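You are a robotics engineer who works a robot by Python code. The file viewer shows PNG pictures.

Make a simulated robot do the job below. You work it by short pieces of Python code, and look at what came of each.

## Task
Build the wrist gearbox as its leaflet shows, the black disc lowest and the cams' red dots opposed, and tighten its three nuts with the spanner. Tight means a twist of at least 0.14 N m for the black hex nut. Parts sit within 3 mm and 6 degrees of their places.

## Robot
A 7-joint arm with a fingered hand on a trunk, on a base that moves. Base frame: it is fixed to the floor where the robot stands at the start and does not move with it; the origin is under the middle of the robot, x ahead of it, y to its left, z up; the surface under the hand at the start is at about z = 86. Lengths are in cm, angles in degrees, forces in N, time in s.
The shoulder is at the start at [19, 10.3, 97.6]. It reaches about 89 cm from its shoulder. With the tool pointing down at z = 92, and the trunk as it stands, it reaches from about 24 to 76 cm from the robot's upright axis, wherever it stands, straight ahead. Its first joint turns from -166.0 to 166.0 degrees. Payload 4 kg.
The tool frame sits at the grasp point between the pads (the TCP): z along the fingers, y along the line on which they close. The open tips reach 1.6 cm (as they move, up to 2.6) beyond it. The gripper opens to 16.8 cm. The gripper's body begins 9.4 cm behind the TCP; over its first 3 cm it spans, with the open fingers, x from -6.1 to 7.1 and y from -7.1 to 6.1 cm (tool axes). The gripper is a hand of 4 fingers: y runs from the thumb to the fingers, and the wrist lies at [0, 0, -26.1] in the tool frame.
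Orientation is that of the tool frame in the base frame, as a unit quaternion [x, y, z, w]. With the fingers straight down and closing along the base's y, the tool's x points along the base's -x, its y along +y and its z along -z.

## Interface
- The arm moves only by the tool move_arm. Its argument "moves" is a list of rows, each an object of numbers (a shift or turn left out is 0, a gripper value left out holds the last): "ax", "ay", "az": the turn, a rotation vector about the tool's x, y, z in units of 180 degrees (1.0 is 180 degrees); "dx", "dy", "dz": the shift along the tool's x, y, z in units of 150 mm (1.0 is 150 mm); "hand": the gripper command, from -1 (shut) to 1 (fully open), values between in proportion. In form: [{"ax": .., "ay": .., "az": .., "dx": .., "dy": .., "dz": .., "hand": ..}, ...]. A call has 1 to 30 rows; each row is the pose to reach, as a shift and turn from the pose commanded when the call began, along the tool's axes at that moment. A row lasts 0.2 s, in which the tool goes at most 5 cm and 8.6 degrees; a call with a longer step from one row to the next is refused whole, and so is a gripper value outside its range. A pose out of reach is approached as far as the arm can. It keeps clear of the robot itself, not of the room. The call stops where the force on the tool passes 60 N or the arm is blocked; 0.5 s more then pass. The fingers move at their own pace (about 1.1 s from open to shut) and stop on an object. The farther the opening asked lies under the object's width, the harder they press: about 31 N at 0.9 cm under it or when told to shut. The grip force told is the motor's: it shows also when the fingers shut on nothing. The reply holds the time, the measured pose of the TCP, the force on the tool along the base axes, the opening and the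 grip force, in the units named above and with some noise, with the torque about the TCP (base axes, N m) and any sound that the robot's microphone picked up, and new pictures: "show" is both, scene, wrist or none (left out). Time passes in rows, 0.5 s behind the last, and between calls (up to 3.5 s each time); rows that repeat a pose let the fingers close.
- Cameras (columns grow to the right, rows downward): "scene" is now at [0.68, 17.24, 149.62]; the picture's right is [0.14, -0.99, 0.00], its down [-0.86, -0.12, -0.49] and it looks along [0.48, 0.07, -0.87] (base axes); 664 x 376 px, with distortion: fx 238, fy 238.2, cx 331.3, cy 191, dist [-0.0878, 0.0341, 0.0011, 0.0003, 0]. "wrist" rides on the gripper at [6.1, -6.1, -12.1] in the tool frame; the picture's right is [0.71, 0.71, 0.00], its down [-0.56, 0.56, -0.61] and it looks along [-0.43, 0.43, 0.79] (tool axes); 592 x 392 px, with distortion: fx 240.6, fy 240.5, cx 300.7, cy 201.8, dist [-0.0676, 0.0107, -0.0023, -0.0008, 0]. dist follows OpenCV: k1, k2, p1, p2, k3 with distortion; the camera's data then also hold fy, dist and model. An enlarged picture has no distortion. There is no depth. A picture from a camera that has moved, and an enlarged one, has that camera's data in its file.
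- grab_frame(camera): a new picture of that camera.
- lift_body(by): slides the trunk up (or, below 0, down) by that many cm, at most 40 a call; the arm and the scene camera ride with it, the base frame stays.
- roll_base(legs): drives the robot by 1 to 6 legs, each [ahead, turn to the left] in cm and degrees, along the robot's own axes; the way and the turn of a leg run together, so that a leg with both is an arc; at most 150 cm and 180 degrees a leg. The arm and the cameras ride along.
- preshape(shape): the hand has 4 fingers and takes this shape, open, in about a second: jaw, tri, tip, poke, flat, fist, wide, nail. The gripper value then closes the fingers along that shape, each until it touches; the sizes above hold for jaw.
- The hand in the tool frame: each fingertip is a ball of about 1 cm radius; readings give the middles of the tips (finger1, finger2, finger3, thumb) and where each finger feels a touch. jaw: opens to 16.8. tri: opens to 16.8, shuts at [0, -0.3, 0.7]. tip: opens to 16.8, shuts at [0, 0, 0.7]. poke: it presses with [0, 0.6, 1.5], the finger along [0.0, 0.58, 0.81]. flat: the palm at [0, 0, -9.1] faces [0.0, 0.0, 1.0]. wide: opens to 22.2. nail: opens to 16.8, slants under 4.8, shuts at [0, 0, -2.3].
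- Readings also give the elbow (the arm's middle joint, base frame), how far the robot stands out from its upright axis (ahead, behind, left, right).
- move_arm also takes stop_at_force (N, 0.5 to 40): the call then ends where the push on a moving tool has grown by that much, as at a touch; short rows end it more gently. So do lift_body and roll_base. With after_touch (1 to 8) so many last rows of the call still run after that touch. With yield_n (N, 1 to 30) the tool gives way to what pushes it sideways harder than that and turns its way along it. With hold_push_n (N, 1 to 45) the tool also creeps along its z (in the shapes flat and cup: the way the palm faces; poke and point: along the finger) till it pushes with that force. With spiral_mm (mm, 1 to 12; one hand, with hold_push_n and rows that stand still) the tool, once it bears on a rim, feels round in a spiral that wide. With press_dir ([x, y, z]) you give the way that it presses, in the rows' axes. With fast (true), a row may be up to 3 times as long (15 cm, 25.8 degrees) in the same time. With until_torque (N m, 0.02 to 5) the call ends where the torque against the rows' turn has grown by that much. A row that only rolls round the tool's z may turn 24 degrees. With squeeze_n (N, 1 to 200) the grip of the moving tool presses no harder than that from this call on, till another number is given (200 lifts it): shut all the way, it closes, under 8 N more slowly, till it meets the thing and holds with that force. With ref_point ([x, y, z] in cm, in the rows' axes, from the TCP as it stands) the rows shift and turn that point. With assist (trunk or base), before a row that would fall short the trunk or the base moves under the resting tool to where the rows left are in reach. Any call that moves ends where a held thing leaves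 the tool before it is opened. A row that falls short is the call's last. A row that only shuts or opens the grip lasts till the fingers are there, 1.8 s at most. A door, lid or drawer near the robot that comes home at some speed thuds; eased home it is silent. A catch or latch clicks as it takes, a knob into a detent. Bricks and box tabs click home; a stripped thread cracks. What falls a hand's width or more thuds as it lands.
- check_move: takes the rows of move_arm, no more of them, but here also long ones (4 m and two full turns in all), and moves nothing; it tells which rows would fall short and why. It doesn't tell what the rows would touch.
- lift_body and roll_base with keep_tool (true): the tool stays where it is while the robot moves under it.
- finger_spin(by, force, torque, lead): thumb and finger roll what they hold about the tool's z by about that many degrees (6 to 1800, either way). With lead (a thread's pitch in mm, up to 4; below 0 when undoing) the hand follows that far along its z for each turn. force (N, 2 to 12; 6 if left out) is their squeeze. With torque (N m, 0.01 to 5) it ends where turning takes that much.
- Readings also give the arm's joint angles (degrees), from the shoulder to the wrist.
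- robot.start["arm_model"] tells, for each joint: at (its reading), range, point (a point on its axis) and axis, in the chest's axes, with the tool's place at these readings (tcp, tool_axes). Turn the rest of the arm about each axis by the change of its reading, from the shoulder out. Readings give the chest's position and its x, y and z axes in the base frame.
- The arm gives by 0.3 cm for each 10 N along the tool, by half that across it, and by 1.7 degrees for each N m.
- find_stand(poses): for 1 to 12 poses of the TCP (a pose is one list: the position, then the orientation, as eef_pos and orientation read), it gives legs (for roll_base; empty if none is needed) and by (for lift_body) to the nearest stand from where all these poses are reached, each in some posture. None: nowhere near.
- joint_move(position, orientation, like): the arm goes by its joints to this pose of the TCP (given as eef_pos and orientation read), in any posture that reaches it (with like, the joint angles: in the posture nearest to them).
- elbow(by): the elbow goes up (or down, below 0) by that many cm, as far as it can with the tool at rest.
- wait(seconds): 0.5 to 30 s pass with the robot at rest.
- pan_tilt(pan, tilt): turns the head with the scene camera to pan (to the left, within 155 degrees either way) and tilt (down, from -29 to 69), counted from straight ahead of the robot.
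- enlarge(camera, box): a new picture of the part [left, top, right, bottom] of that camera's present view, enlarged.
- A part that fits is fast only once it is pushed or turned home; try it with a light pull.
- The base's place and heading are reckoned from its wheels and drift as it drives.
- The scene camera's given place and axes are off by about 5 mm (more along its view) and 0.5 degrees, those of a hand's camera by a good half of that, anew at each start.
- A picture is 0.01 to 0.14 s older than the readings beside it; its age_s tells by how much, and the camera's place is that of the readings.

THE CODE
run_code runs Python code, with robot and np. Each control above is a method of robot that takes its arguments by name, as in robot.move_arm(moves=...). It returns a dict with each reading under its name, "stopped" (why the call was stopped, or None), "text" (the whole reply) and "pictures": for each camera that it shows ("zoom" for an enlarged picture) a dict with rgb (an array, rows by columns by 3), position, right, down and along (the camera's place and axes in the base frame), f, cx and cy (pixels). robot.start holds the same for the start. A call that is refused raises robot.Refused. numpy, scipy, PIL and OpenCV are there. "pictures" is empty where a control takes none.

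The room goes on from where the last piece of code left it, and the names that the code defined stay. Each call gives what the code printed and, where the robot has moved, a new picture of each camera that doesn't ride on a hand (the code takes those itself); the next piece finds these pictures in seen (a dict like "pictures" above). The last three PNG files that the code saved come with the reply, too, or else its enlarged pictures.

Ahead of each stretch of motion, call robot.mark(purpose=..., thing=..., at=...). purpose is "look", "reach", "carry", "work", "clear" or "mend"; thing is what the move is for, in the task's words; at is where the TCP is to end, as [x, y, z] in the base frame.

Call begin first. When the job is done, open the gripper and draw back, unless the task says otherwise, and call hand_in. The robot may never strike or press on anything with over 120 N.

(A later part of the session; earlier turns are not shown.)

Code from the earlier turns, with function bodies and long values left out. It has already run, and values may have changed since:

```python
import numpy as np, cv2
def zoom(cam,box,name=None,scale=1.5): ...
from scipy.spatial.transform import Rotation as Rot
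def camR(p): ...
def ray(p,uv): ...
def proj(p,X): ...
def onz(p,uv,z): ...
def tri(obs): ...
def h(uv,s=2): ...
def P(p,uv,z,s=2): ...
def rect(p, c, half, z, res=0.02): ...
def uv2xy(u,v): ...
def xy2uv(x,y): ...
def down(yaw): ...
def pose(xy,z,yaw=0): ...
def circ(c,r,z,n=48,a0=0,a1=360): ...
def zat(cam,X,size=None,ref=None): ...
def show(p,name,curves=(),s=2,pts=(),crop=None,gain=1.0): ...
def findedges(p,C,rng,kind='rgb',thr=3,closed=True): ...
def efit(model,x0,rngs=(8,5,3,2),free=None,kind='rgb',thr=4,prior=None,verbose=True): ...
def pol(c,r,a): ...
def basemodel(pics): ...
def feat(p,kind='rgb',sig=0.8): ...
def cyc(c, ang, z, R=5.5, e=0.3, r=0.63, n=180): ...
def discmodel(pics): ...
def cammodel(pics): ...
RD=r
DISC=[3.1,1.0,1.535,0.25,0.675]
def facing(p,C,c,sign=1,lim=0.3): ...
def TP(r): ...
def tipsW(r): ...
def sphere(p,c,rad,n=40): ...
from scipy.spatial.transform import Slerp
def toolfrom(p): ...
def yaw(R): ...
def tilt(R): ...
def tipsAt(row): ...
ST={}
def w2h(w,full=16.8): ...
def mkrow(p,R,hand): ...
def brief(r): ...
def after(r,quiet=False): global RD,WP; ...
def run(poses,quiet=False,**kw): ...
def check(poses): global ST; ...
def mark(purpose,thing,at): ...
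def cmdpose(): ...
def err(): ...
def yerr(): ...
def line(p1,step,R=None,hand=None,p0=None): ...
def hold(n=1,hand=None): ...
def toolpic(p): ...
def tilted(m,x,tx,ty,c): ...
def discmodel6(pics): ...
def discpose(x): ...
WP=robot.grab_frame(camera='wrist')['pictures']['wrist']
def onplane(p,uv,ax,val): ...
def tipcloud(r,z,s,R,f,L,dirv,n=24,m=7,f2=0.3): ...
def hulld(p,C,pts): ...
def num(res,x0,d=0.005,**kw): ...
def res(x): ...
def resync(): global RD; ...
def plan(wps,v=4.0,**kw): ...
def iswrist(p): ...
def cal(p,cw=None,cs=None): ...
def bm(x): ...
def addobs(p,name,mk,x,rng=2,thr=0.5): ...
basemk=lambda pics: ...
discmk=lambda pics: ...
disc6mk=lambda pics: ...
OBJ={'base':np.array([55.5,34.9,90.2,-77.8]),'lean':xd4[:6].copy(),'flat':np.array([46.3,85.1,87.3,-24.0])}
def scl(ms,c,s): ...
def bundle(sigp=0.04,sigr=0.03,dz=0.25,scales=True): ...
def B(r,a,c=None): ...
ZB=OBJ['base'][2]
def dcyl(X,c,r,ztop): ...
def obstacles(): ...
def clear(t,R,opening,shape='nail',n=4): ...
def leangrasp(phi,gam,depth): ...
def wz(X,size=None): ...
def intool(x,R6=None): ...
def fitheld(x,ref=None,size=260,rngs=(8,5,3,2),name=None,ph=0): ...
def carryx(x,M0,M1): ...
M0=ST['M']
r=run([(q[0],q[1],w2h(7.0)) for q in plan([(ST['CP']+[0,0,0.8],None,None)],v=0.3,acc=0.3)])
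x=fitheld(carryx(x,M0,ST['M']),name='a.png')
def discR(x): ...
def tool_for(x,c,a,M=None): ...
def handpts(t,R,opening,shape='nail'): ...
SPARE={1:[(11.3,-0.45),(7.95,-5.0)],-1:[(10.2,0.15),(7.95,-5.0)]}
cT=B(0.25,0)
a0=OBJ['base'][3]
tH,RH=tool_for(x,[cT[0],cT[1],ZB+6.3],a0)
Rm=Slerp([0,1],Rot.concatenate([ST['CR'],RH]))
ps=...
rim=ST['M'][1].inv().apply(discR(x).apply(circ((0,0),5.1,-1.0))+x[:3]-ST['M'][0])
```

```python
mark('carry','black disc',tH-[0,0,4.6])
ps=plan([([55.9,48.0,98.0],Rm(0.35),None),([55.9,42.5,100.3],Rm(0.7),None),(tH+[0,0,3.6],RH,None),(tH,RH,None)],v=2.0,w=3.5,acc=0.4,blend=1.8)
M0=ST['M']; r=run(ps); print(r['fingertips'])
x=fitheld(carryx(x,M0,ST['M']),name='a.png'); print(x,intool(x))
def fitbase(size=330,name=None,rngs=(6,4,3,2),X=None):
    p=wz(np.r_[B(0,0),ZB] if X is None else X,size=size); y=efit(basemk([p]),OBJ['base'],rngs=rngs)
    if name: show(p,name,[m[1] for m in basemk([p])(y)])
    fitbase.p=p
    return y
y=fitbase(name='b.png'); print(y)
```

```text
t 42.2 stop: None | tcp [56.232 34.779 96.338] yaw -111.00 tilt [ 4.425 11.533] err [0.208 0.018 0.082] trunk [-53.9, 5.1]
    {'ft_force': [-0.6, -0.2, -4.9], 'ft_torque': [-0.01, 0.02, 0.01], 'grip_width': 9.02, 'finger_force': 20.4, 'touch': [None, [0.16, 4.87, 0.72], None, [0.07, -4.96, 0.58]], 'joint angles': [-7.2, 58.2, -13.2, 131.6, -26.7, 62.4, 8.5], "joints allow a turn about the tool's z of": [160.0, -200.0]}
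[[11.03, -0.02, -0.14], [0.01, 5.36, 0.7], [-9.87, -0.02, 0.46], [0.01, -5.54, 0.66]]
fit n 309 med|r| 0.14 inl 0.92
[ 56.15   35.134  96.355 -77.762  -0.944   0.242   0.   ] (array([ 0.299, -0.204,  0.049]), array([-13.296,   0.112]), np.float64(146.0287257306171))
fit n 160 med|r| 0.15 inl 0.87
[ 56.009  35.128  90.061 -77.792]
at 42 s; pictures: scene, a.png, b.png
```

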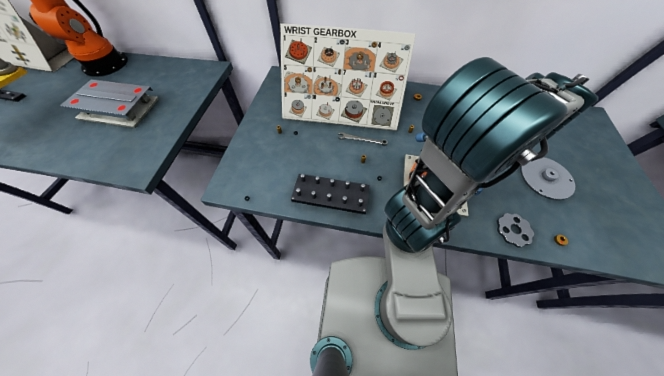

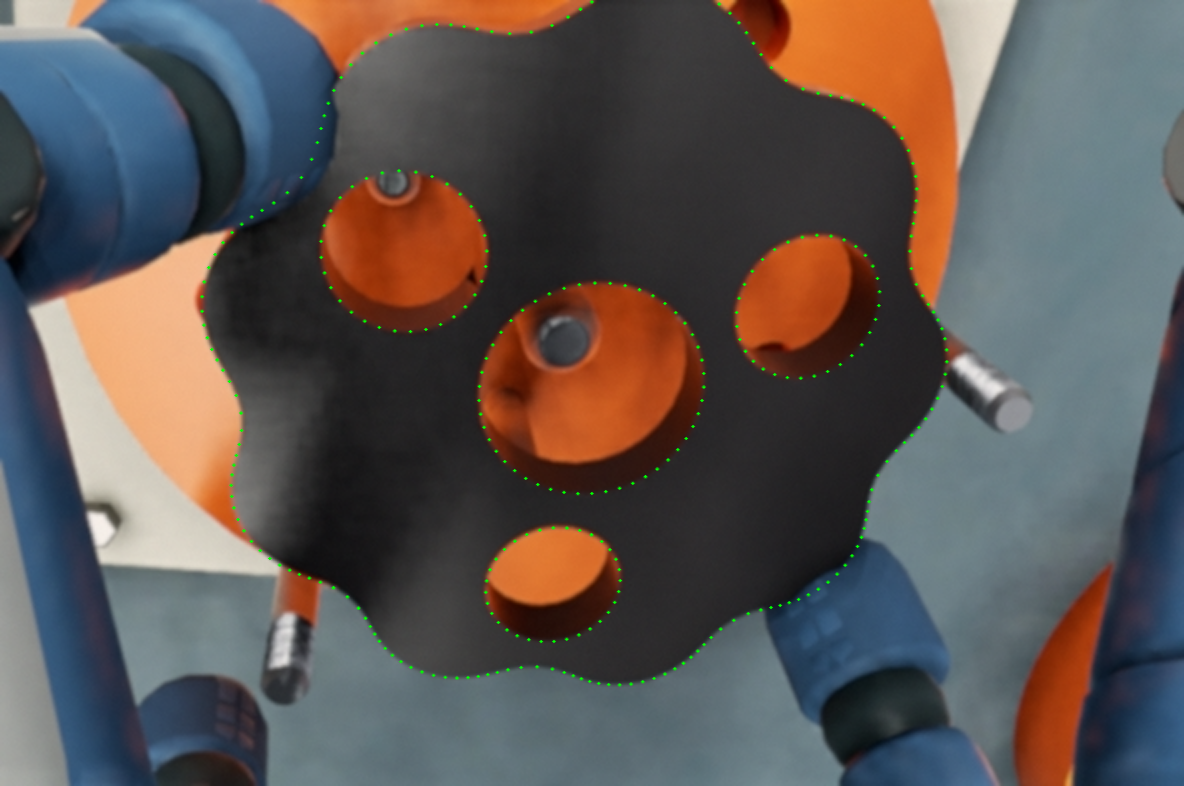

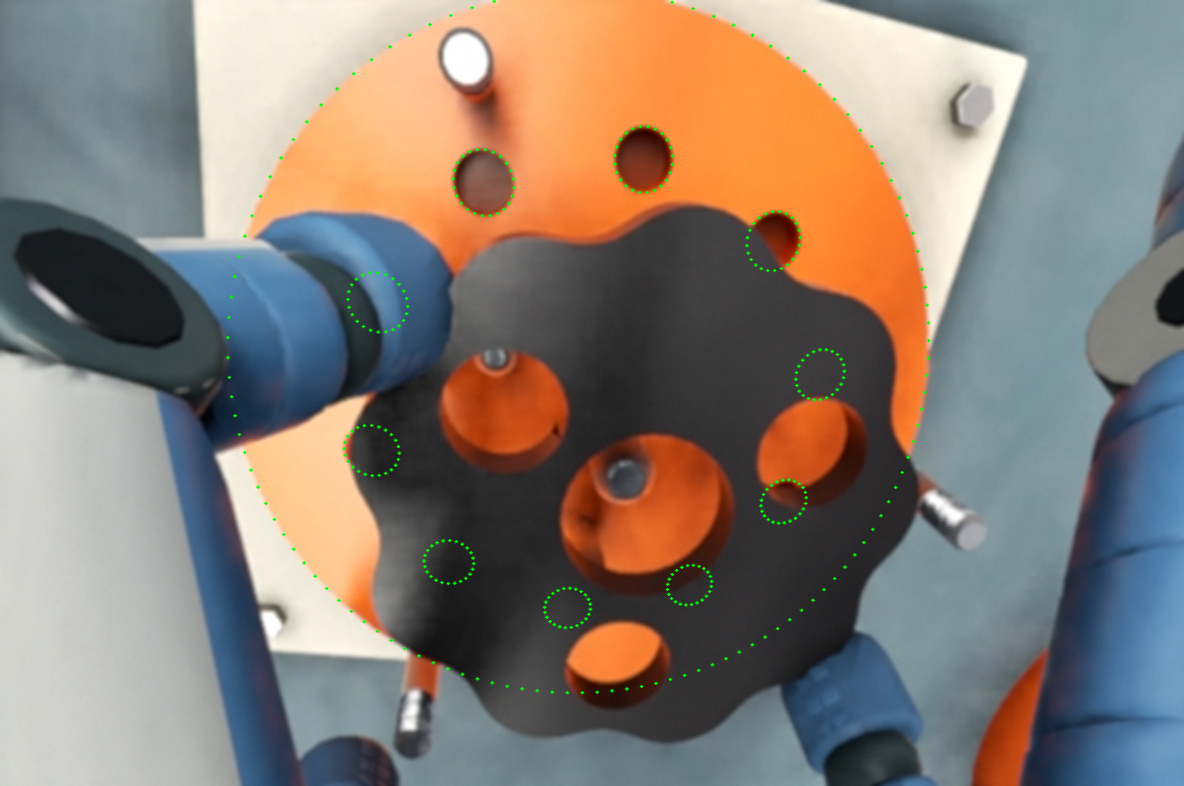

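```python
def cmd_for(t,R):
    "command that should give measured pose (t,R), with the present error kept"
    return np.array(t)-err(), R*ST['M'][1].inv()*ST['CR']
def discgoal(y,off): return pol(y[:2],off,y[3])
g=discgoal(y,0.25); tH,RH=tool_for(x,[g[0],g[1],y[2]+2.25],y[3]); tc,Rc=cmd_for(tH,RH); print(tc,clear(tH,RH,9.2))
M0=ST['M']
r=run(plan([(tc+[0,0,2.9],Rc,None),(tc,Rc,None)],v=0.5,acc=0.4,blend=0.5),stop_at_force=5)
x=fitheld(carryx(x,M0,ST['M']),name='a.png'); print(x,intool(x))
OBJ0=OBJ['base'].copy(); OBJ['base']=y.copy(); y=fitbase(name='b.png',size=380); print(y, 'disc-goal',x[:2]-discgoal(y,0.25),x[3]-y[3],x[2]-y[2])
```

```text
[55.935 34.511 92.206] [('base', 0.61), ('stud2', 0.66), ('post2', 0.84), ('plate3', 1.65)]
t 44.3 stop: None | tcp [56.061 34.639 92.25 ] yaw -110.60 tilt [ 4.488 12.201] err [0.126 0.129 0.044] trunk [-53.9, 5.1]
    {'ft_force': [-1.0, 0.2, -4.2], 'ft_torque': [-0.03, -0.03, 0.02], 'grip_width': 8.96, 'finger_force': 20.0, 'touch': [None, [0.13, 4.86, 0.72], None, [-0.01, -4.9, 0.64]], 'joint angles': [-6.6, 57.3, -9.3, 137.0, -21.8, 53.8, 2.3], "joints allow a turn about the tool's z of": [170.0, -190.0]}
fit n 309 med|r| 0.17 inl 0.92
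[ 55.988  35.008  92.264 -77.188  -0.491   0.178   0.   ] (array([ 0.314, -0.198,  0.059]), array([-13.508,   0.101]), np.float64(145.8201105171579))
fit n 207 med|r| 0.17 inl 0.85
[ 55.927  35.248  90.087 -77.853] disc-goal [0.009 0.004] 0.6650130844324451 2.176913429536711
at 44 s; pictures: scene, a.png, b.png
```

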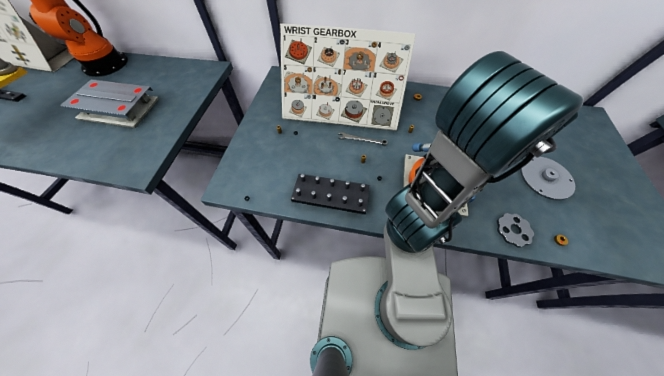

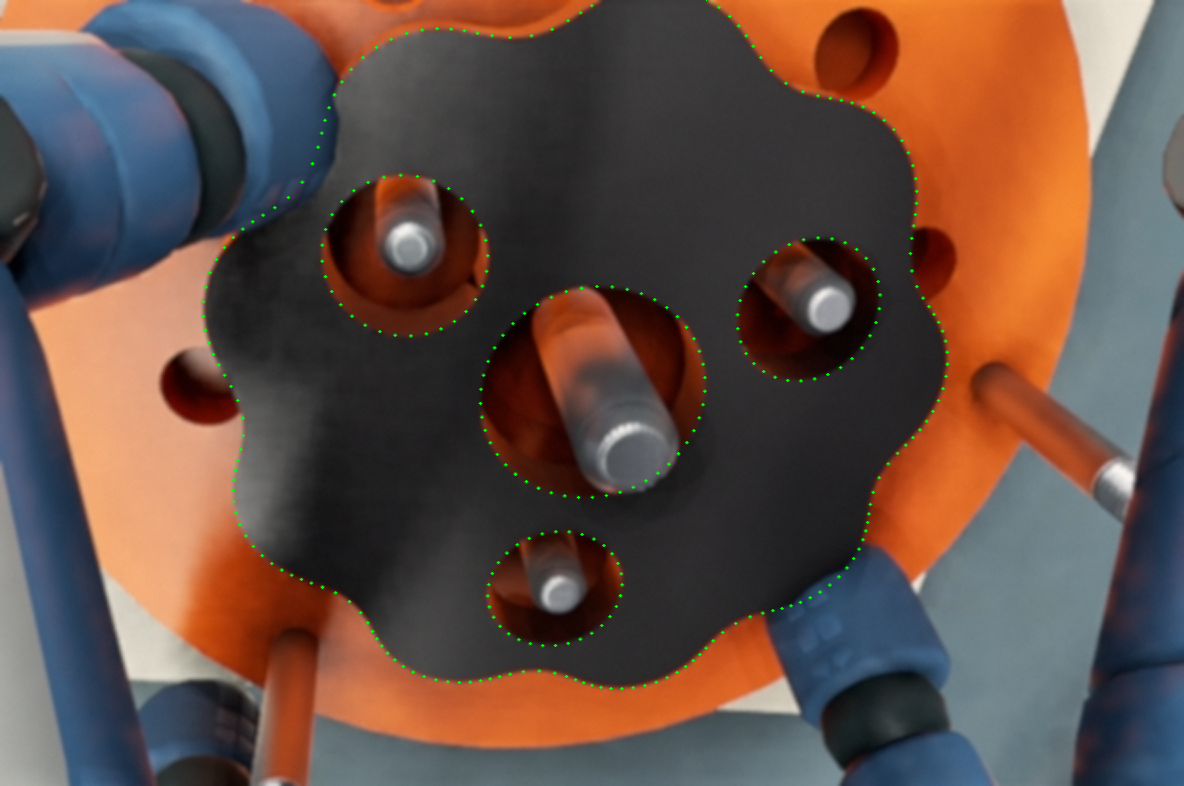

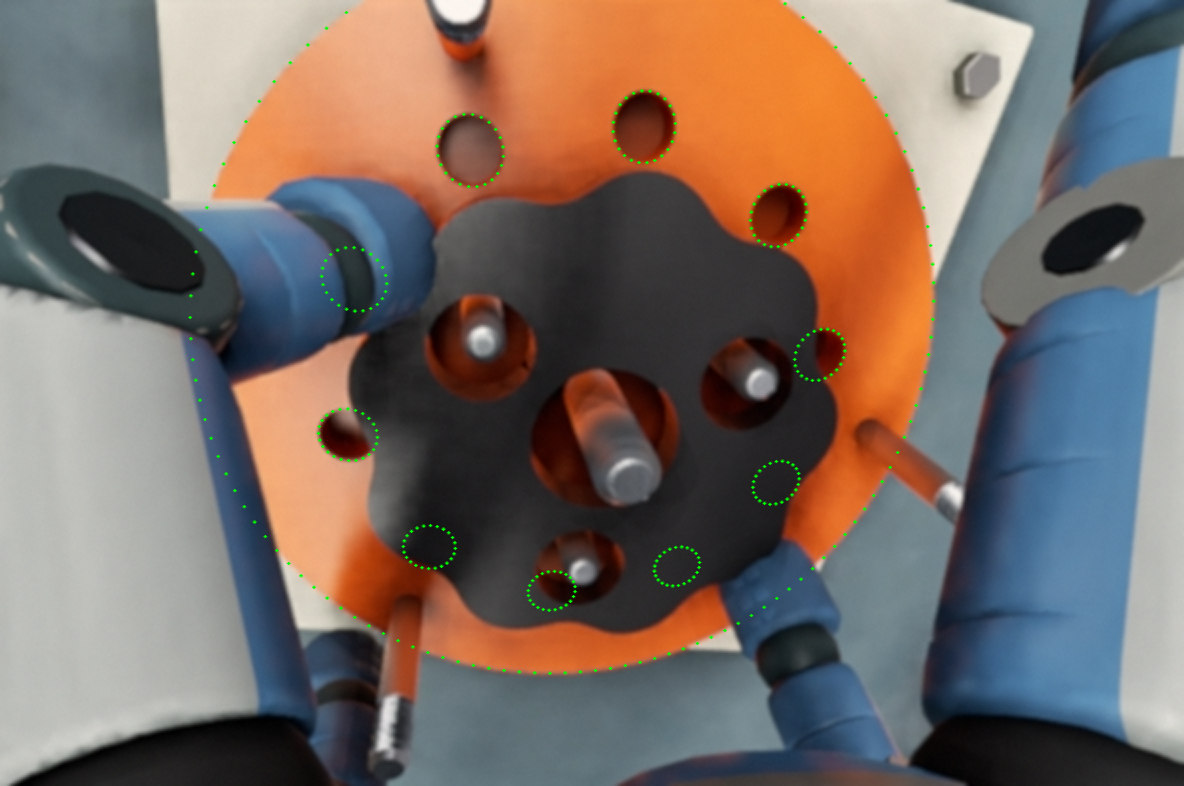

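```python
OBJ['base']=y.copy()
g=discgoal(y,0.25); tH,RH=tool_for(x,[g[0],g[1],y[2]+1.35],y[3]); tc,Rc=cmd_for(tH,RH)
M0=ST['M']
r=run(line(tc,0.08,R=Rc),stop_at_force=3)
x=fitheld(carryx(x,M0,ST['M'])); print(x,intool(x))
y=fitbase(size=380); print(y, 'disc-goal',x[:2]-discgoal(y,0.25),x[3]-y[3],x[2]-y[2])
```

```text
t 46.7 stop: stopped in row 9: the force on the tool changed by as much as was asked; the commanded pose now lies on the row's line, as far along as the tool got | tcp [55.989 34.68  91.783] yaw -111.40 tilt [ 4.951 12.912] err [0.067 0.174 0.406] trunk [-53.9, 5.1]
    {'ft_force': [-0.7, -0.5, -3.4], 'ft_torque': [-0.05, -0.07, -0.01], 'grip_width': 8.96, 'finger_force': 20.0, 'touch': [None, [0.11, 4.79, 0.83], None, [-0.13, -4.89, 0.59]], 'joint angles': [-6.2, 57.7, -8.7, 137.8, -22.5, 52.6, 2.5], "joints allow a turn about the tool's z of": [170.0, -190.0], 'stopped in row 9': "the force on the tool changed by as much as was asked; the commanded pose now lies on the row's line, as far along as the tool got"}
   resync cmd [56.147 34.736 91.82 ] yaw -111.50 tilt [ 4.856 12.892] meas-cmd [-0.158 -0.057 -0.037]
fit n 306 med|r| 0.16 inl 0.92
[ 55.915  35.056  91.8   -77.912   0.264  -0.164   0.   ] (array([ 0.318, -0.206,  0.062]), array([-13.532,   0.16 ]), np.float64(145.74293506291716))
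fit n 225 med|r| 0.15 inl 0.84
[ 55.84   35.286  90.057 -77.812] disc-goal [0.022 0.014] -0.10049862413700339 1.7435124570138356
at 47 s; pictures: scene, 200_zoom.png, 201_zoom.png
```

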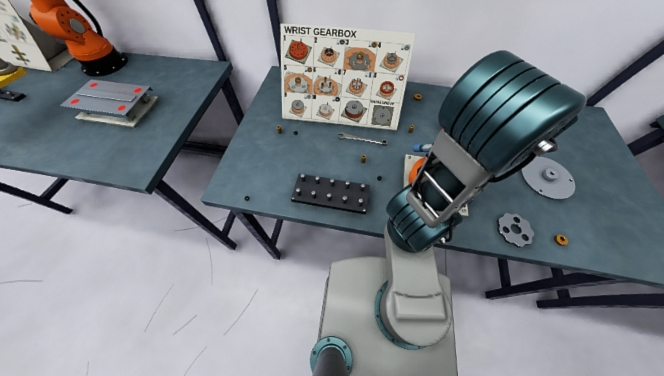

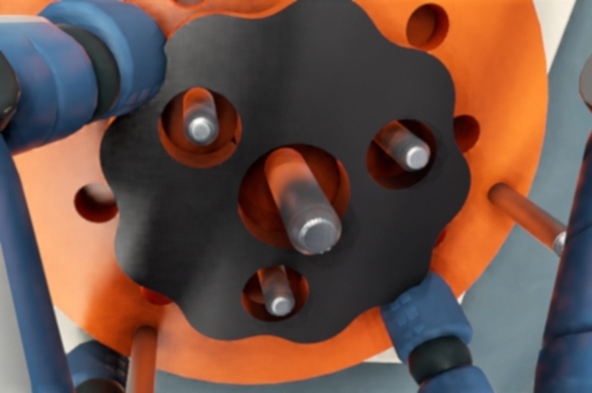

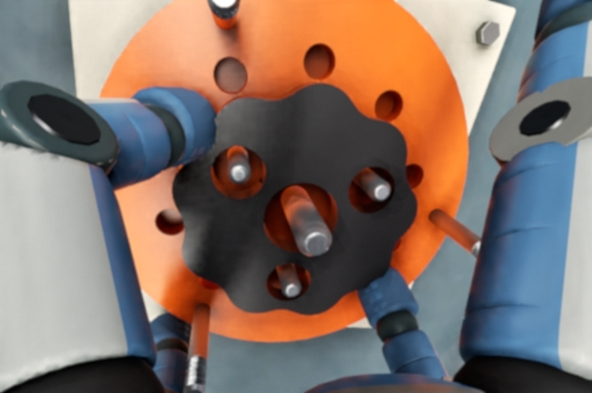

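```python
M0=ST['M']
r=run(hold(4),squeeze_n=2); print(r['fingertips'])
x0=x.copy()
for dz in (0,0.72):
    xx=x0.copy(); xx[2]-=dz; xx=fitheld(xx,rngs=(12,8,5,3,2)); print(xx,intool(xx))
show(WP,'a.png');
```

```text
t 47.9 stop: None | tcp [55.983 34.666 91.926] yaw -111.39 tilt [ 4.965 12.895] err [-0.164 -0.071  0.106] trunk [-53.9, 5.1]
    {'ft_force': [-0.5, -0.4, 1.7], 'mean force': [-0.33, 0.06, -1.8], 'ft_torque': [-0.01, -0.04, -0.03], 'grip_width': 8.74, 'finger_force': 2.5, 'touch': [None, [0.24, 4.51, 1.04], None, [-0.01, -4.9, 0.99]], 'joint angles': [-6.0, 57.9, -8.9, 137.8, -22.7, 52.9, 2.5], "joints allow a turn about the tool's z of": [170.0, -190.0]}
[[11.49, 0.04, -0.36], [0.02, 5.08, 0.58], [-10.6, 0.0, 0.06], [0.03, -5.4, 0.74]]
fit n 297 med|r| 0.19 inl 0.84
[ 55.999  35.33   91.125 -76.31    0.04   -0.047   0.   ] (array([ 0.413, -0.226,  0.928]), array([-13.764,   0.112]), np.float64(144.10261565563286))
fit n 300 med|r| 0.20 inl 0.87
[ 56.001  35.331  91.123 -76.317  -0.005  -0.093   0.   ] (array([ 0.414, -0.225,  0.93 ]), array([-13.789,   0.171]), np.float64(144.10219067316828))
at 48 s; pictures: scene, a.png
```

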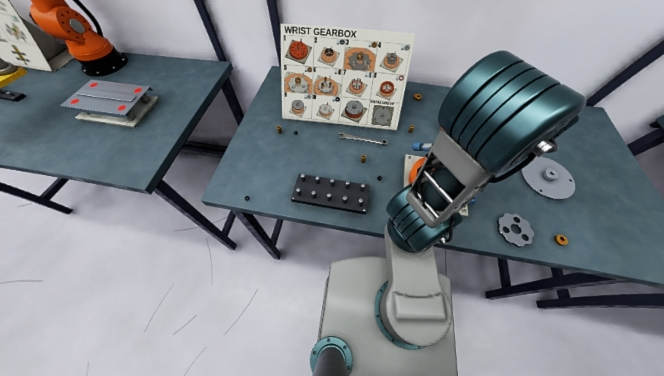

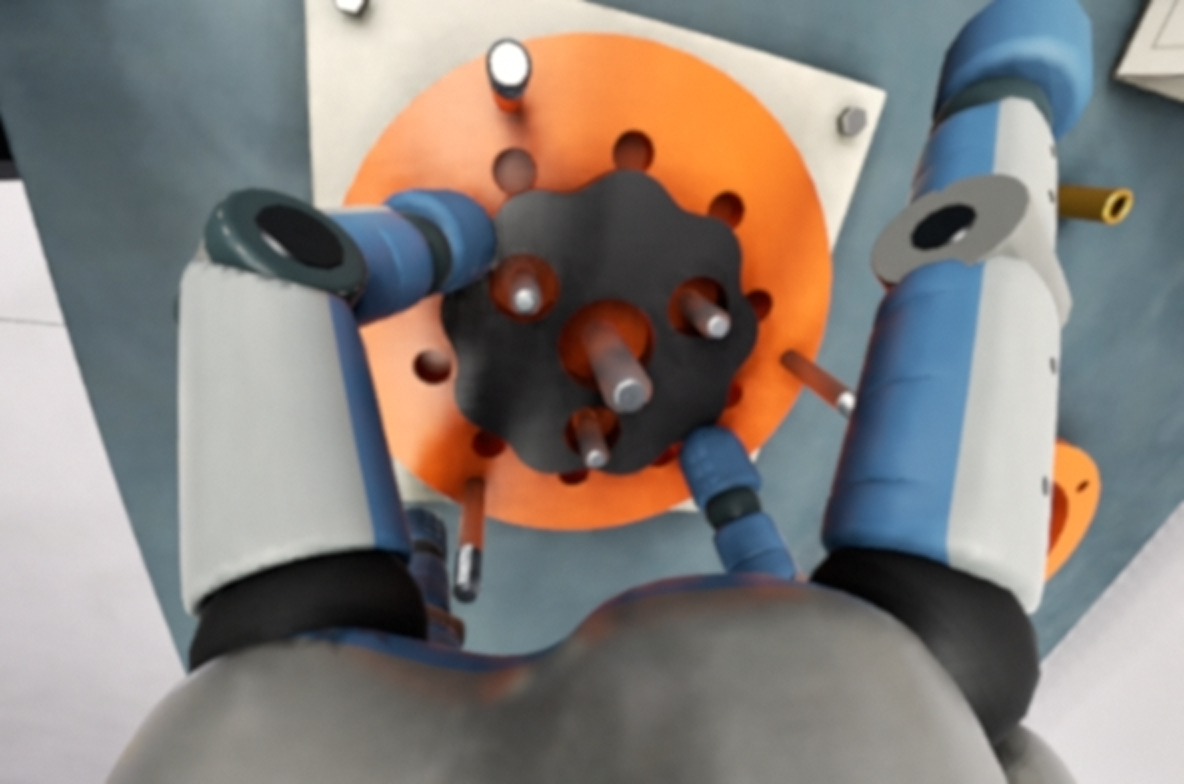

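```python
def measure_disc(xg,ph,off,lvl,size=330,name=None,rngs=(6,4,3,2),free_z=True):
    "joint fit of base and a flat disc in the present wrist view"
    p=wz(np.r_[B(0,0),ZB],size=size)
    y=efit(basemk([p]),OBJ['base'],rngs=rngs,verbose=False)
    mk=lambda v:discmodel([p])([v[0],v[1],v[2],v[3],ph]+DISC)
    v=efit(mk,xg[:4],rngs=rngs,thr=0.5,verbose=False)
    e=v[:2]-discgoal(y,off); print('base',y,'disc',v,'| off goal',e,'|e| %.3f'%np.hypot(*e),'ang %.2f'%((v[3]-y[3]+60)%120-60),'h %.3f'%(v[2]-y[2]))
    if name: show(p,name,[m[1] for m in mk(v)+basemk([p])(y)])
    return y,v
y,v=measure_disc(xx,0,0.25,1,name='a.png')
```

```text
base [ 55.942  35.316  90.075 -77.835] disc [ 55.998  35.33   91.126 -76.364] | off goal [0.003 0.259] |e| 0.259 ang 1.47 h 1.052
at 48 s; pictures: a.png
```

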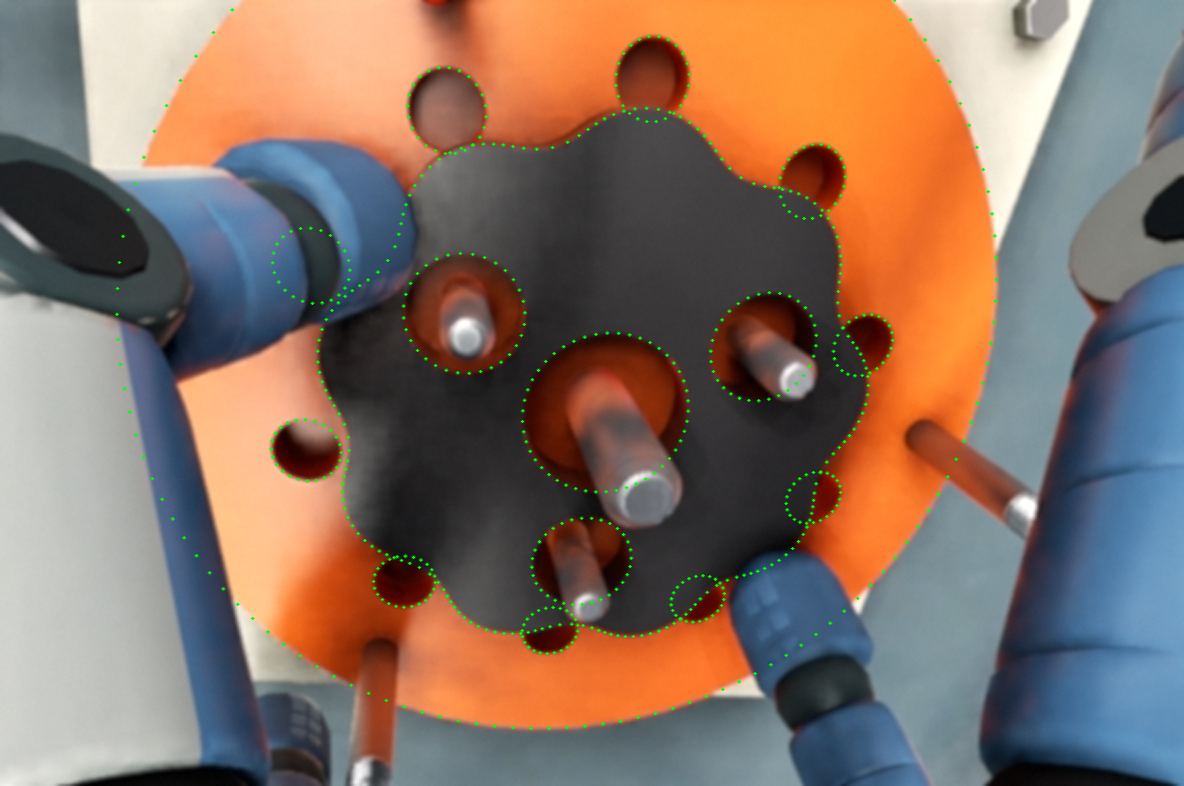

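```python
mark('work','black disc',ST['M'][0]+[0,-0.26,0])
def slide(y,v,off,gain=1.0,n=4,**kw):
    e=discgoal(y,off)-v[:2]; da=-((v[3]-y[3]+60)%120-60); D=Rot.from_euler('z',da*gain,degrees=True)
    c=np.r_[v[:2],ST['CP'][2]]; p1=c+D.apply(ST['CP']-c)+np.r_[e*gain,0]; R1=D*ST['CR']
    S=Slerp([0,1],Rot.concatenate([ST['CR'],R1])); p0=ST['CP'].copy()
    return [(p0+(p1-p0)*(i+1)/n,S((i+1)/n),None) for i in range(n)]
r=run(hold(2)+slide(y,v,0.25),squeeze_n=10); print(r['fingertips'])
OBJ['base']=y.copy()
y,v=measure_disc(np.r_[discgoal(y,0.25),v[2],y[3]],0,0.25,1,name='a.png',rngs=(12,8,5,3,2))
```

```text
t 49.3 stop: None | tcp [55.867 34.359 91.976] yaw -112.70 tilt [ 5.218 12.845] err [-0.262 -0.115  0.157] trunk [-53.9, 5.1]
    {'ft_force': [-0.1, 1.8, 3.6], 'ft_torque': [0.07, 0.04, -0.07], 'grip_width': 8.39, 'finger_force': 5.2, 'touch': [None, [0.21, 4.47, 1.06], None, [-0.04, -4.95, 1.0]], 'joint angles': [-5.8, 58.3, -9.2, 137.9, -23.0, 53.1, 3.3], "joints allow a turn about the tool's z of": [170.0, -190.0]}
[[11.17, 0.05, -0.26], [0.02, 4.92, 0.63], [-11.17, 0.03, -0.28], [-0.05, -5.27, 0.55]]
base [ 55.909  35.186  90.034 -77.978] disc [ 55.965  35.204  91.085 -76.447] | off goal [0.004 0.263] |e| 0.263 ang 1.53 h 1.051
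at 49 s; pictures: scene, a.png
```

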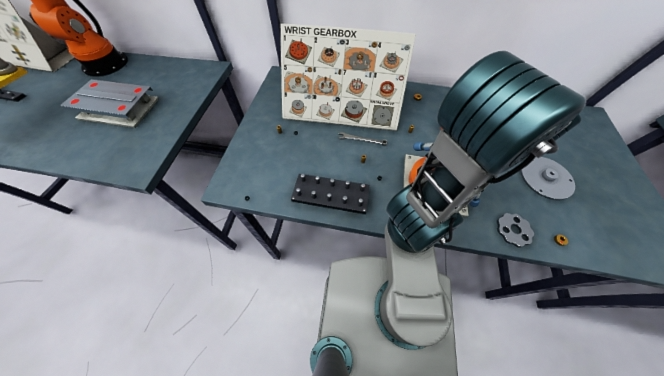

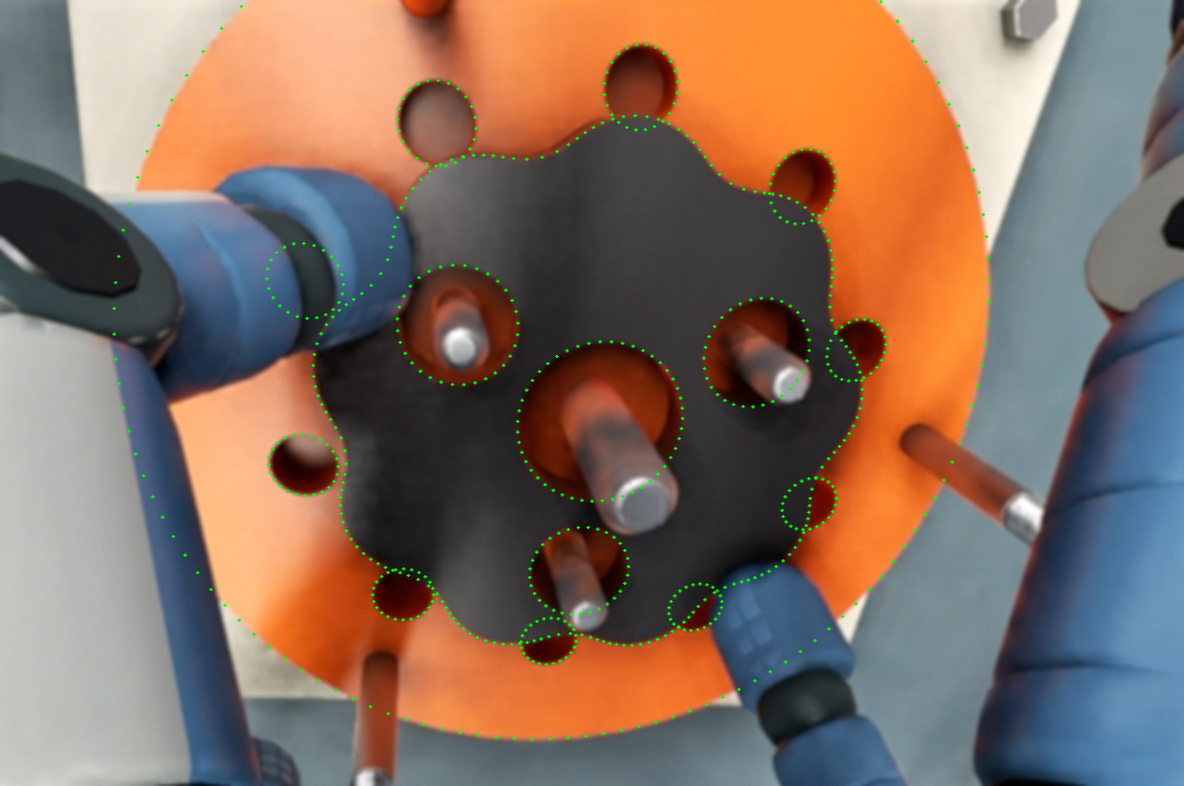

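```python
OBJ['base']=y.copy()
def zrot(R,da): return Rot.from_euler('z',da,degrees=True)*R
t,R=ST['M']; yv=R.apply([0,1,0]); da=(v[3]+60)-np.degrees(np.arctan2(yv[1],yv[0])); R1=zrot(R,da)
cen=np.r_[pol(v[:2],0.22,v[3]+60),y[2]+1.32]; t1_=cen-R1.apply([0,0,0.47]); print(da,t1_,t)
tc,Rc=cmd_for(t1_,R1); tc[2]=t1_[2]
r=run([(ST['CP'],ST['CR'],w2h(10.2)),((ST['CP']+tc)/2,Rc,w2h(10.2)),(tc,Rc,w2h(10.2))],squeeze_n=200,quiet=True)
r=run(line(tc-[0,0,0.5],0.06),stop_at_force=3); print(r['fingertips'])
y,v=measure_disc(v,0,0.25,1,name='a.png',rngs=(12,8,5,3,2)); print(intool(np.r_[v,0,0]))
```

```text
6.255016638381296 [56.145 35.032 91.81 ] [55.867 34.359 91.976]
t 53.2 stop: stopped in row 7: the force on the tool changed by as much as was asked; the commanded pose now lies on the row's line, as far along as the tool got | tcp [56.327 34.991 91.76 ] yaw -106.83 tilt [ 3.965 13.237] err [-0.079 -0.156  0.45 ] trunk [-54.0, 5.0]
    {'ft_force': [0.8, 0.1, 0.7], 'ft_torque': [-0.03, -0.09, 0.01], 'grip_width': 10.16, 'finger_force': 0.0, 'touch': [None, [-0.61, 6.45, 1.81], None, None], 'joint angles': [-5.9, 56.1, -7.7, 136.8, -22.6, 53.3, -0.6], "joints allow a turn about the tool's z of": [170.0, -190.0], 'stopped in row 7': "the force on the tool changed by as much as was asked; the commanded pose now lies on the row's line, as far along as the tool got"}
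   resync cmd [56.353 35.122 91.679] yaw -106.73 tilt [ 3.764 13.262] meas-cmd [-0.026 -0.131  0.082]
[[12.55, -0.05, -1.33], [0.06, 5.97, 0.73], [-12.37, 0.06, -1.26], [-0.06, -6.07, 0.63]]
base [ 55.995  35.248  90.059 -77.846] disc [ 56.055  35.262  91.108 -76.331] | off goal [0.007 0.259] |e| 0.259 ang 1.52 h 1.049
(array([ 0.018, -0.339,  0.677]), array([-13.818,   0.039]), np.float64(148.73908119143113))
at 53 s; pictures: scene, a.png
```

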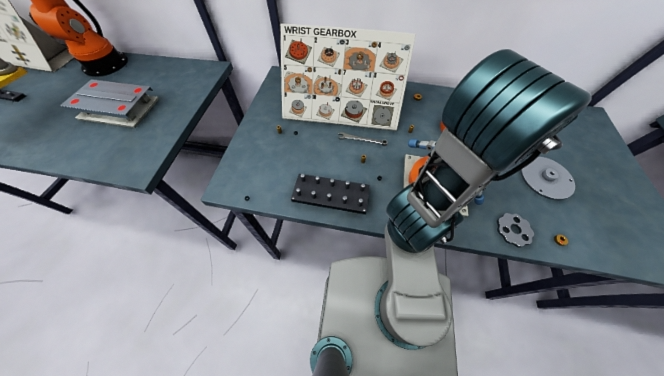

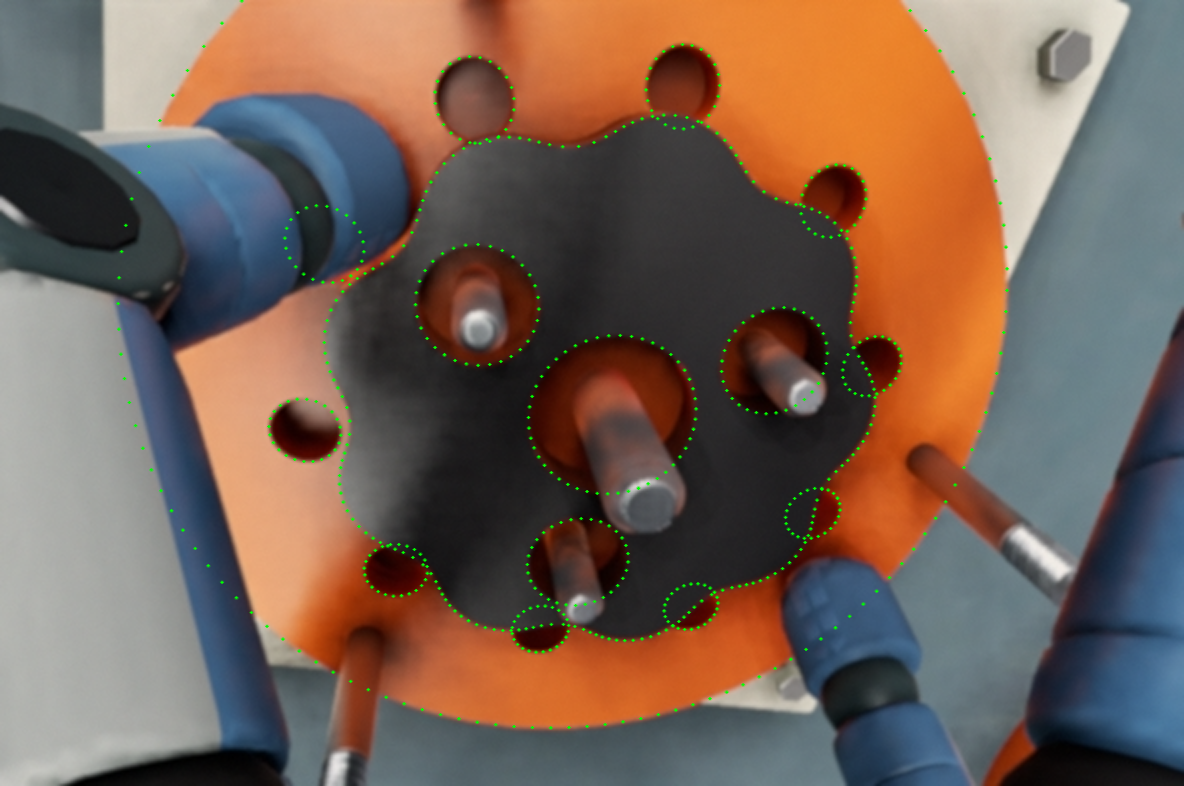

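```python
OBJ['base']=y.copy()
r=run(hold(5,w2h(7.0)),squeeze_n=20); print(r['fingertips'])
y,v=measure_disc(v,0,0.25,1,rngs=(12,8,5,3,2)); print(intool(np.r_[v,0,0]))
```

```text
t 54.7 stop: stopped in row 3: the force on the tool passed its limit at 103 N (the readings are from after the stop); the commanded pose is now the measured one | tcp [56.102 34.392 92.252] yaw -106.76 tilt [ 3.857 13.006] err [-0.251 -0.73   0.573] trunk [-54.0, 5.0]
    {'ft_force': [-5.5, -14.6, 1.8], 'mean force': [-0.34, 0.26, 4.51], 'ft_torque': [1.38, -0.07, 0.23], 'grip_width': 6.95, 'finger_force': 17.2, 'touch': [None, None, None, [0.14, -4.02, 1.11]], 'joint angles': [-5.5, 56.2, -8.3, 136.0, -22.5, 54.8, -0.9], "joints allow a turn about the tool's z of": [170.0, -190.0], 'stops so far': '1, the hardest at 103 N', 'stopped in row 3': 'the force on the tool passed its limit at 103 N (the readings are from after the stop); the commanded pose is now the measured one'}
   resync cmd [56.372 35.05  92.177] yaw -106.72 tilt [ 3.802 13.365] meas-cmd [-0.27  -0.658  0.075]
[[10.66, -0.02, 0.02], [0.0, 3.39, 0.16], [-10.58, 0.0, 0.09], [-0.03, -3.9, 0.07]]
base [ 55.911  34.978  90.011 -77.912] disc [ 56.005  35.2    91.042 -69.806] | off goal [0.041 0.466] |e| 0.468 ang 8.11 h 1.031
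(array([ 0.437, -0.325,  1.352]), array([-13.565,   0.058]), np.float64(142.24768908835696))
at 55 s; hardest force stop 103 N; pictures: scene, 239_zoom.png
```

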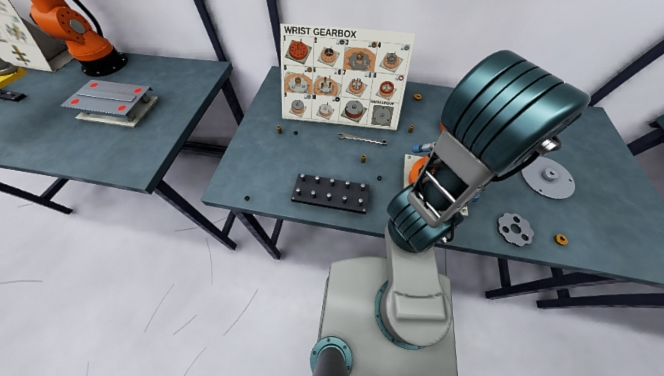

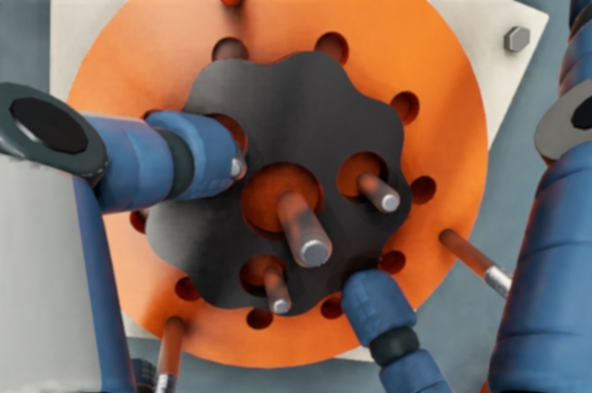

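```python
mark('mend','black disc',ST['M'][0])
r=after(robot.wait(seconds=0.5)); print(r['fingertips']); resync()
show(WP,'a.png'); zoom('scene',[395,140,505,215],'b.png',2);
```

```text
t 55.2 stop: None | tcp [56.16  35.065 92.385] yaw -106.39 tilt [ 3.854 13.206] err [-0.211  0.015  0.207] trunk [-54.0, 5.0]
    {'ft_force': [0.6, -2.0, 6.8], 'mean force': [-7.43, -6.34, 3.78], 'ft_torque': [-0.07, -0.08, 0.01], 'grip_width': 6.97, 'finger_force': 0.0, 'touch': [None, [-0.58, 3.65, 1.24], None, [-0.29, -4.58, 1.08]], 'joint angles': [-5.6, 56.1, -8.4, 136.1, -23.2, 54.8, -0.5], 'stops so far': '1, the hardest at 103 N'}
[[12.2, -0.07, -1.05], [-0.01, 3.54, 0.26], [-12.15, -0.04, -1.09], [0.03, -4.5, 0.51]]
   resync cmd [56.368 35.011 92.216] yaw -106.72 tilt [ 3.802 13.368] meas-cmd [-0.208  0.054  0.169]
at 55 s; pictures: scene, a.png, b.png
```

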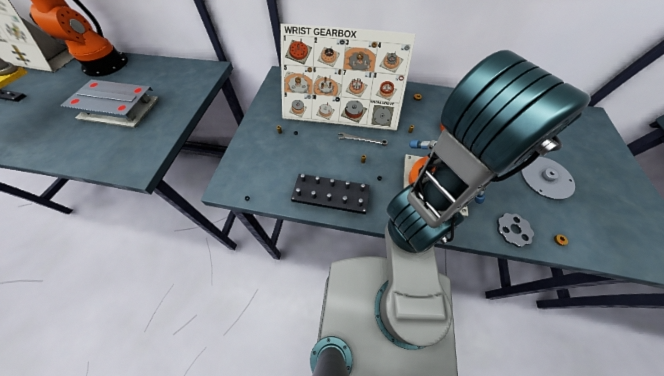

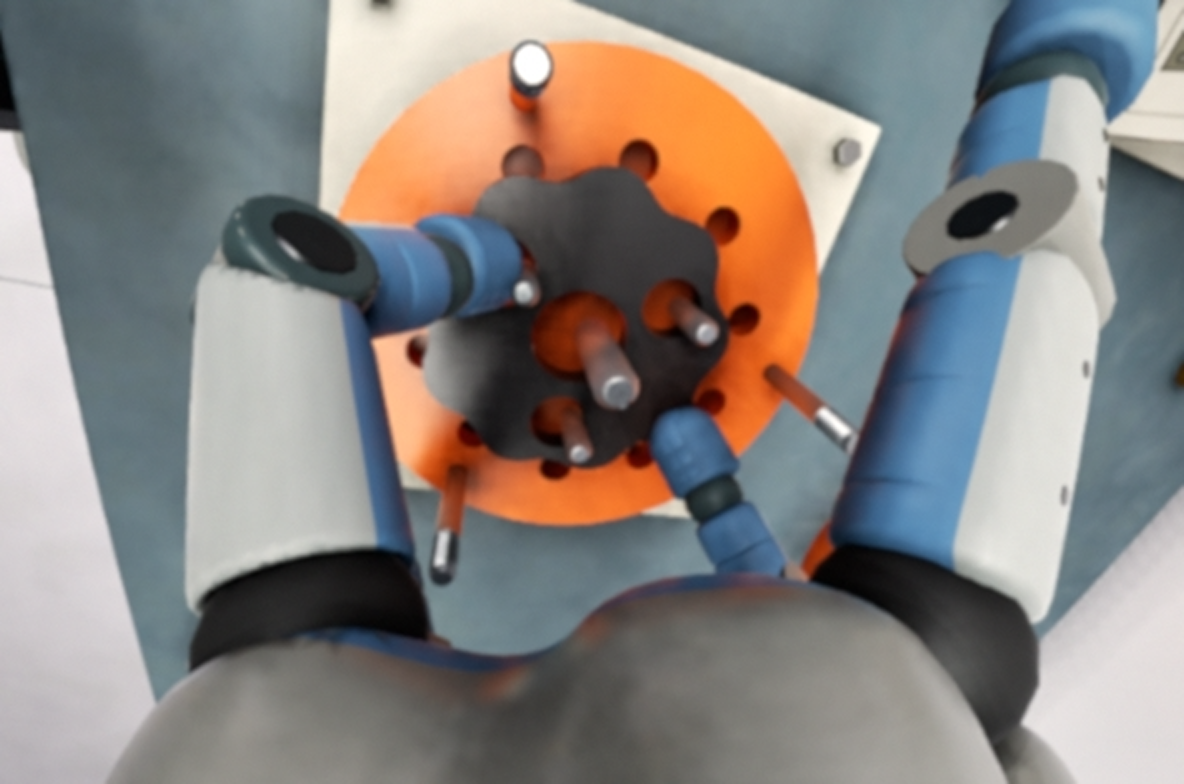

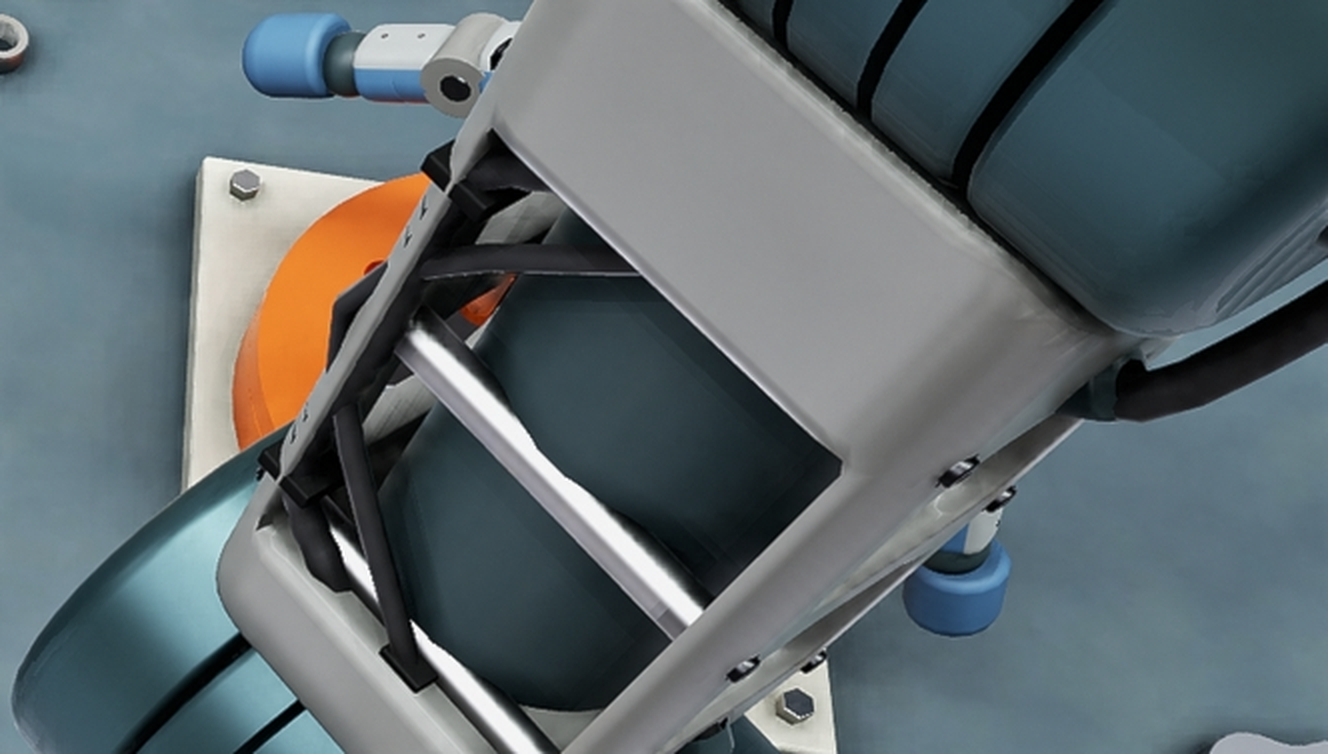

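```python
ST['hand']=w2h(7.0)
y,v=measure_disc([55.6,35.3,91.05,-69.8],0,0.25,1,name='a.png',rngs=(20,14,8,5,3,2),size=300); print(intool(np.r_[v,0,0]))
```

```text
base [ 55.949  35.513  90.084 -77.861] disc [ 55.343  35.51   91.138 -77.252] | off goal [-0.658  0.242] |e| 0.701 ang 0.61 h 1.054
(array([-0.109, -0.909,  1.258]), array([-13.757,   0.031]), np.float64(150.12622297643466))
at 55 s; pictures: a.png
```

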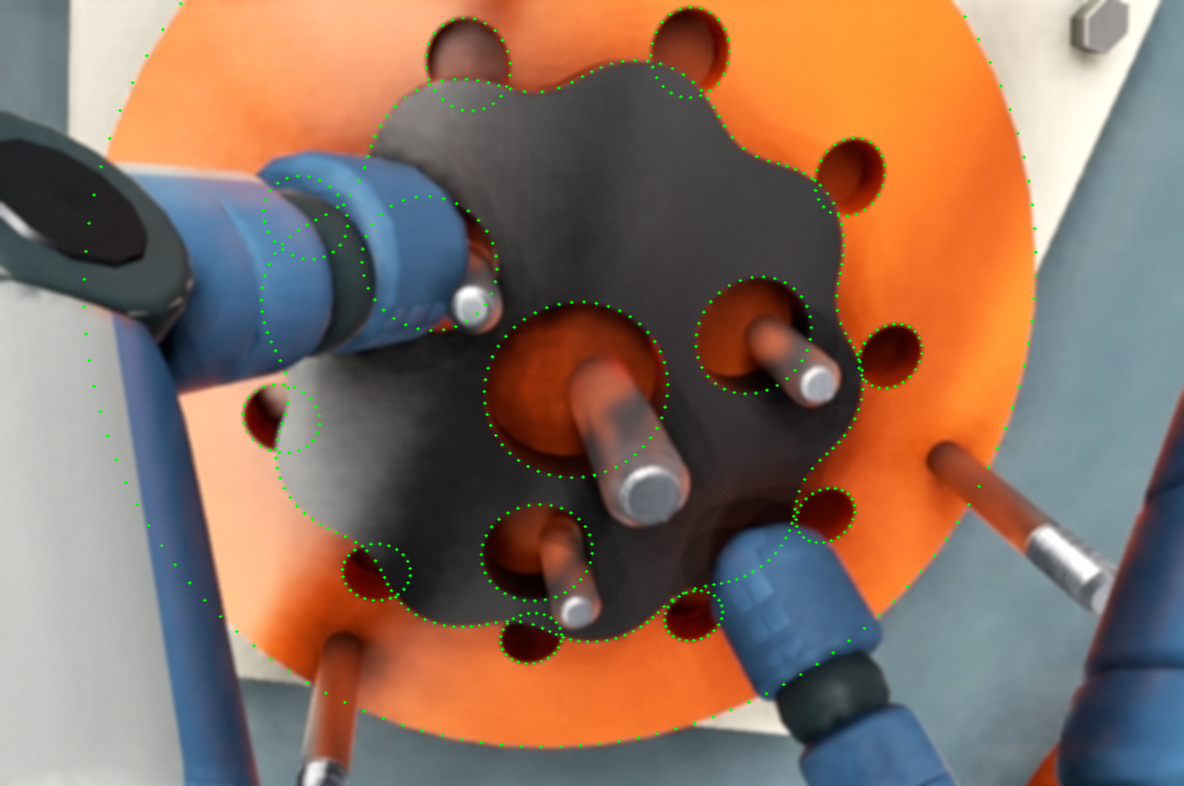

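```python
OBJ['base']=y.copy()
t,R=ST['M']; d=np.r_[pol((0,0),1,v[3]+60),0]
mid=np.r_[v[:2],0]+0.42*d; tS=mid-R.apply([0,0,0.47]); tS[2]=y[2]+1.80; print(tS,t)
tc=tS-[-0.1,0,0.05]
up=ST['CP']+[0,0,0.7]
r=run([(up,ST['CR'],None),(up,ST['CR'],w2h(8.6)),(np.r_[tc[:2],up[2]],ST['CR'],w2h(10.2)),(np.r_[tc[:2],up[2]-0.2],ST['CR'],w2h(10.2))],squeeze_n=200,stop_at_force=15); print(r['fingertips'])
y,v=measure_disc(v,0,0.25,1,name='a.png',rngs=(12,8,5,3,2),size=330); print(intool(np.r_[v,0,0]))
```

```text
[55.713 35.277 91.884] [56.16  35.065 92.385]
t 56.7 stop: None | tcp [55.734 35.26  92.694] yaw -106.82 tilt [ 3.775 13.354] err [-0.078 -0.017 -0.022] trunk [-54.0, 5.0]
    {'ft_force': [0.8, -0.1, -0.9], 'ft_torque': [0.02, -0.01, 0.0], 'grip_width': 10.12, 'finger_force': 0.1, 'joint angles': [-6.0, 56.7, -9.7, 136.9, -23.7, 55.4, 0.3], "joints allow a turn about the tool's z of": [170.0, -190.0], 'stops so far': '1, the hardest at 103 N'}
[[12.34, 0.03, -1.3], [0.06, 5.95, 0.78], [-12.33, 0.01, -1.3], [0.03, -6.01, 0.59]]
base [ 55.876  35.249  90.111 -77.847] disc [ 55.279  35.239  91.16  -77.147] | off goal [-0.649  0.234] |e| 0.690 ang 0.70 h 1.049
(array([-0.52 , -0.423,  1.454]), array([-13.875,   0.257]), np.float64(149.56293263845816))
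at 57 s; pictures: scene, a.png
```

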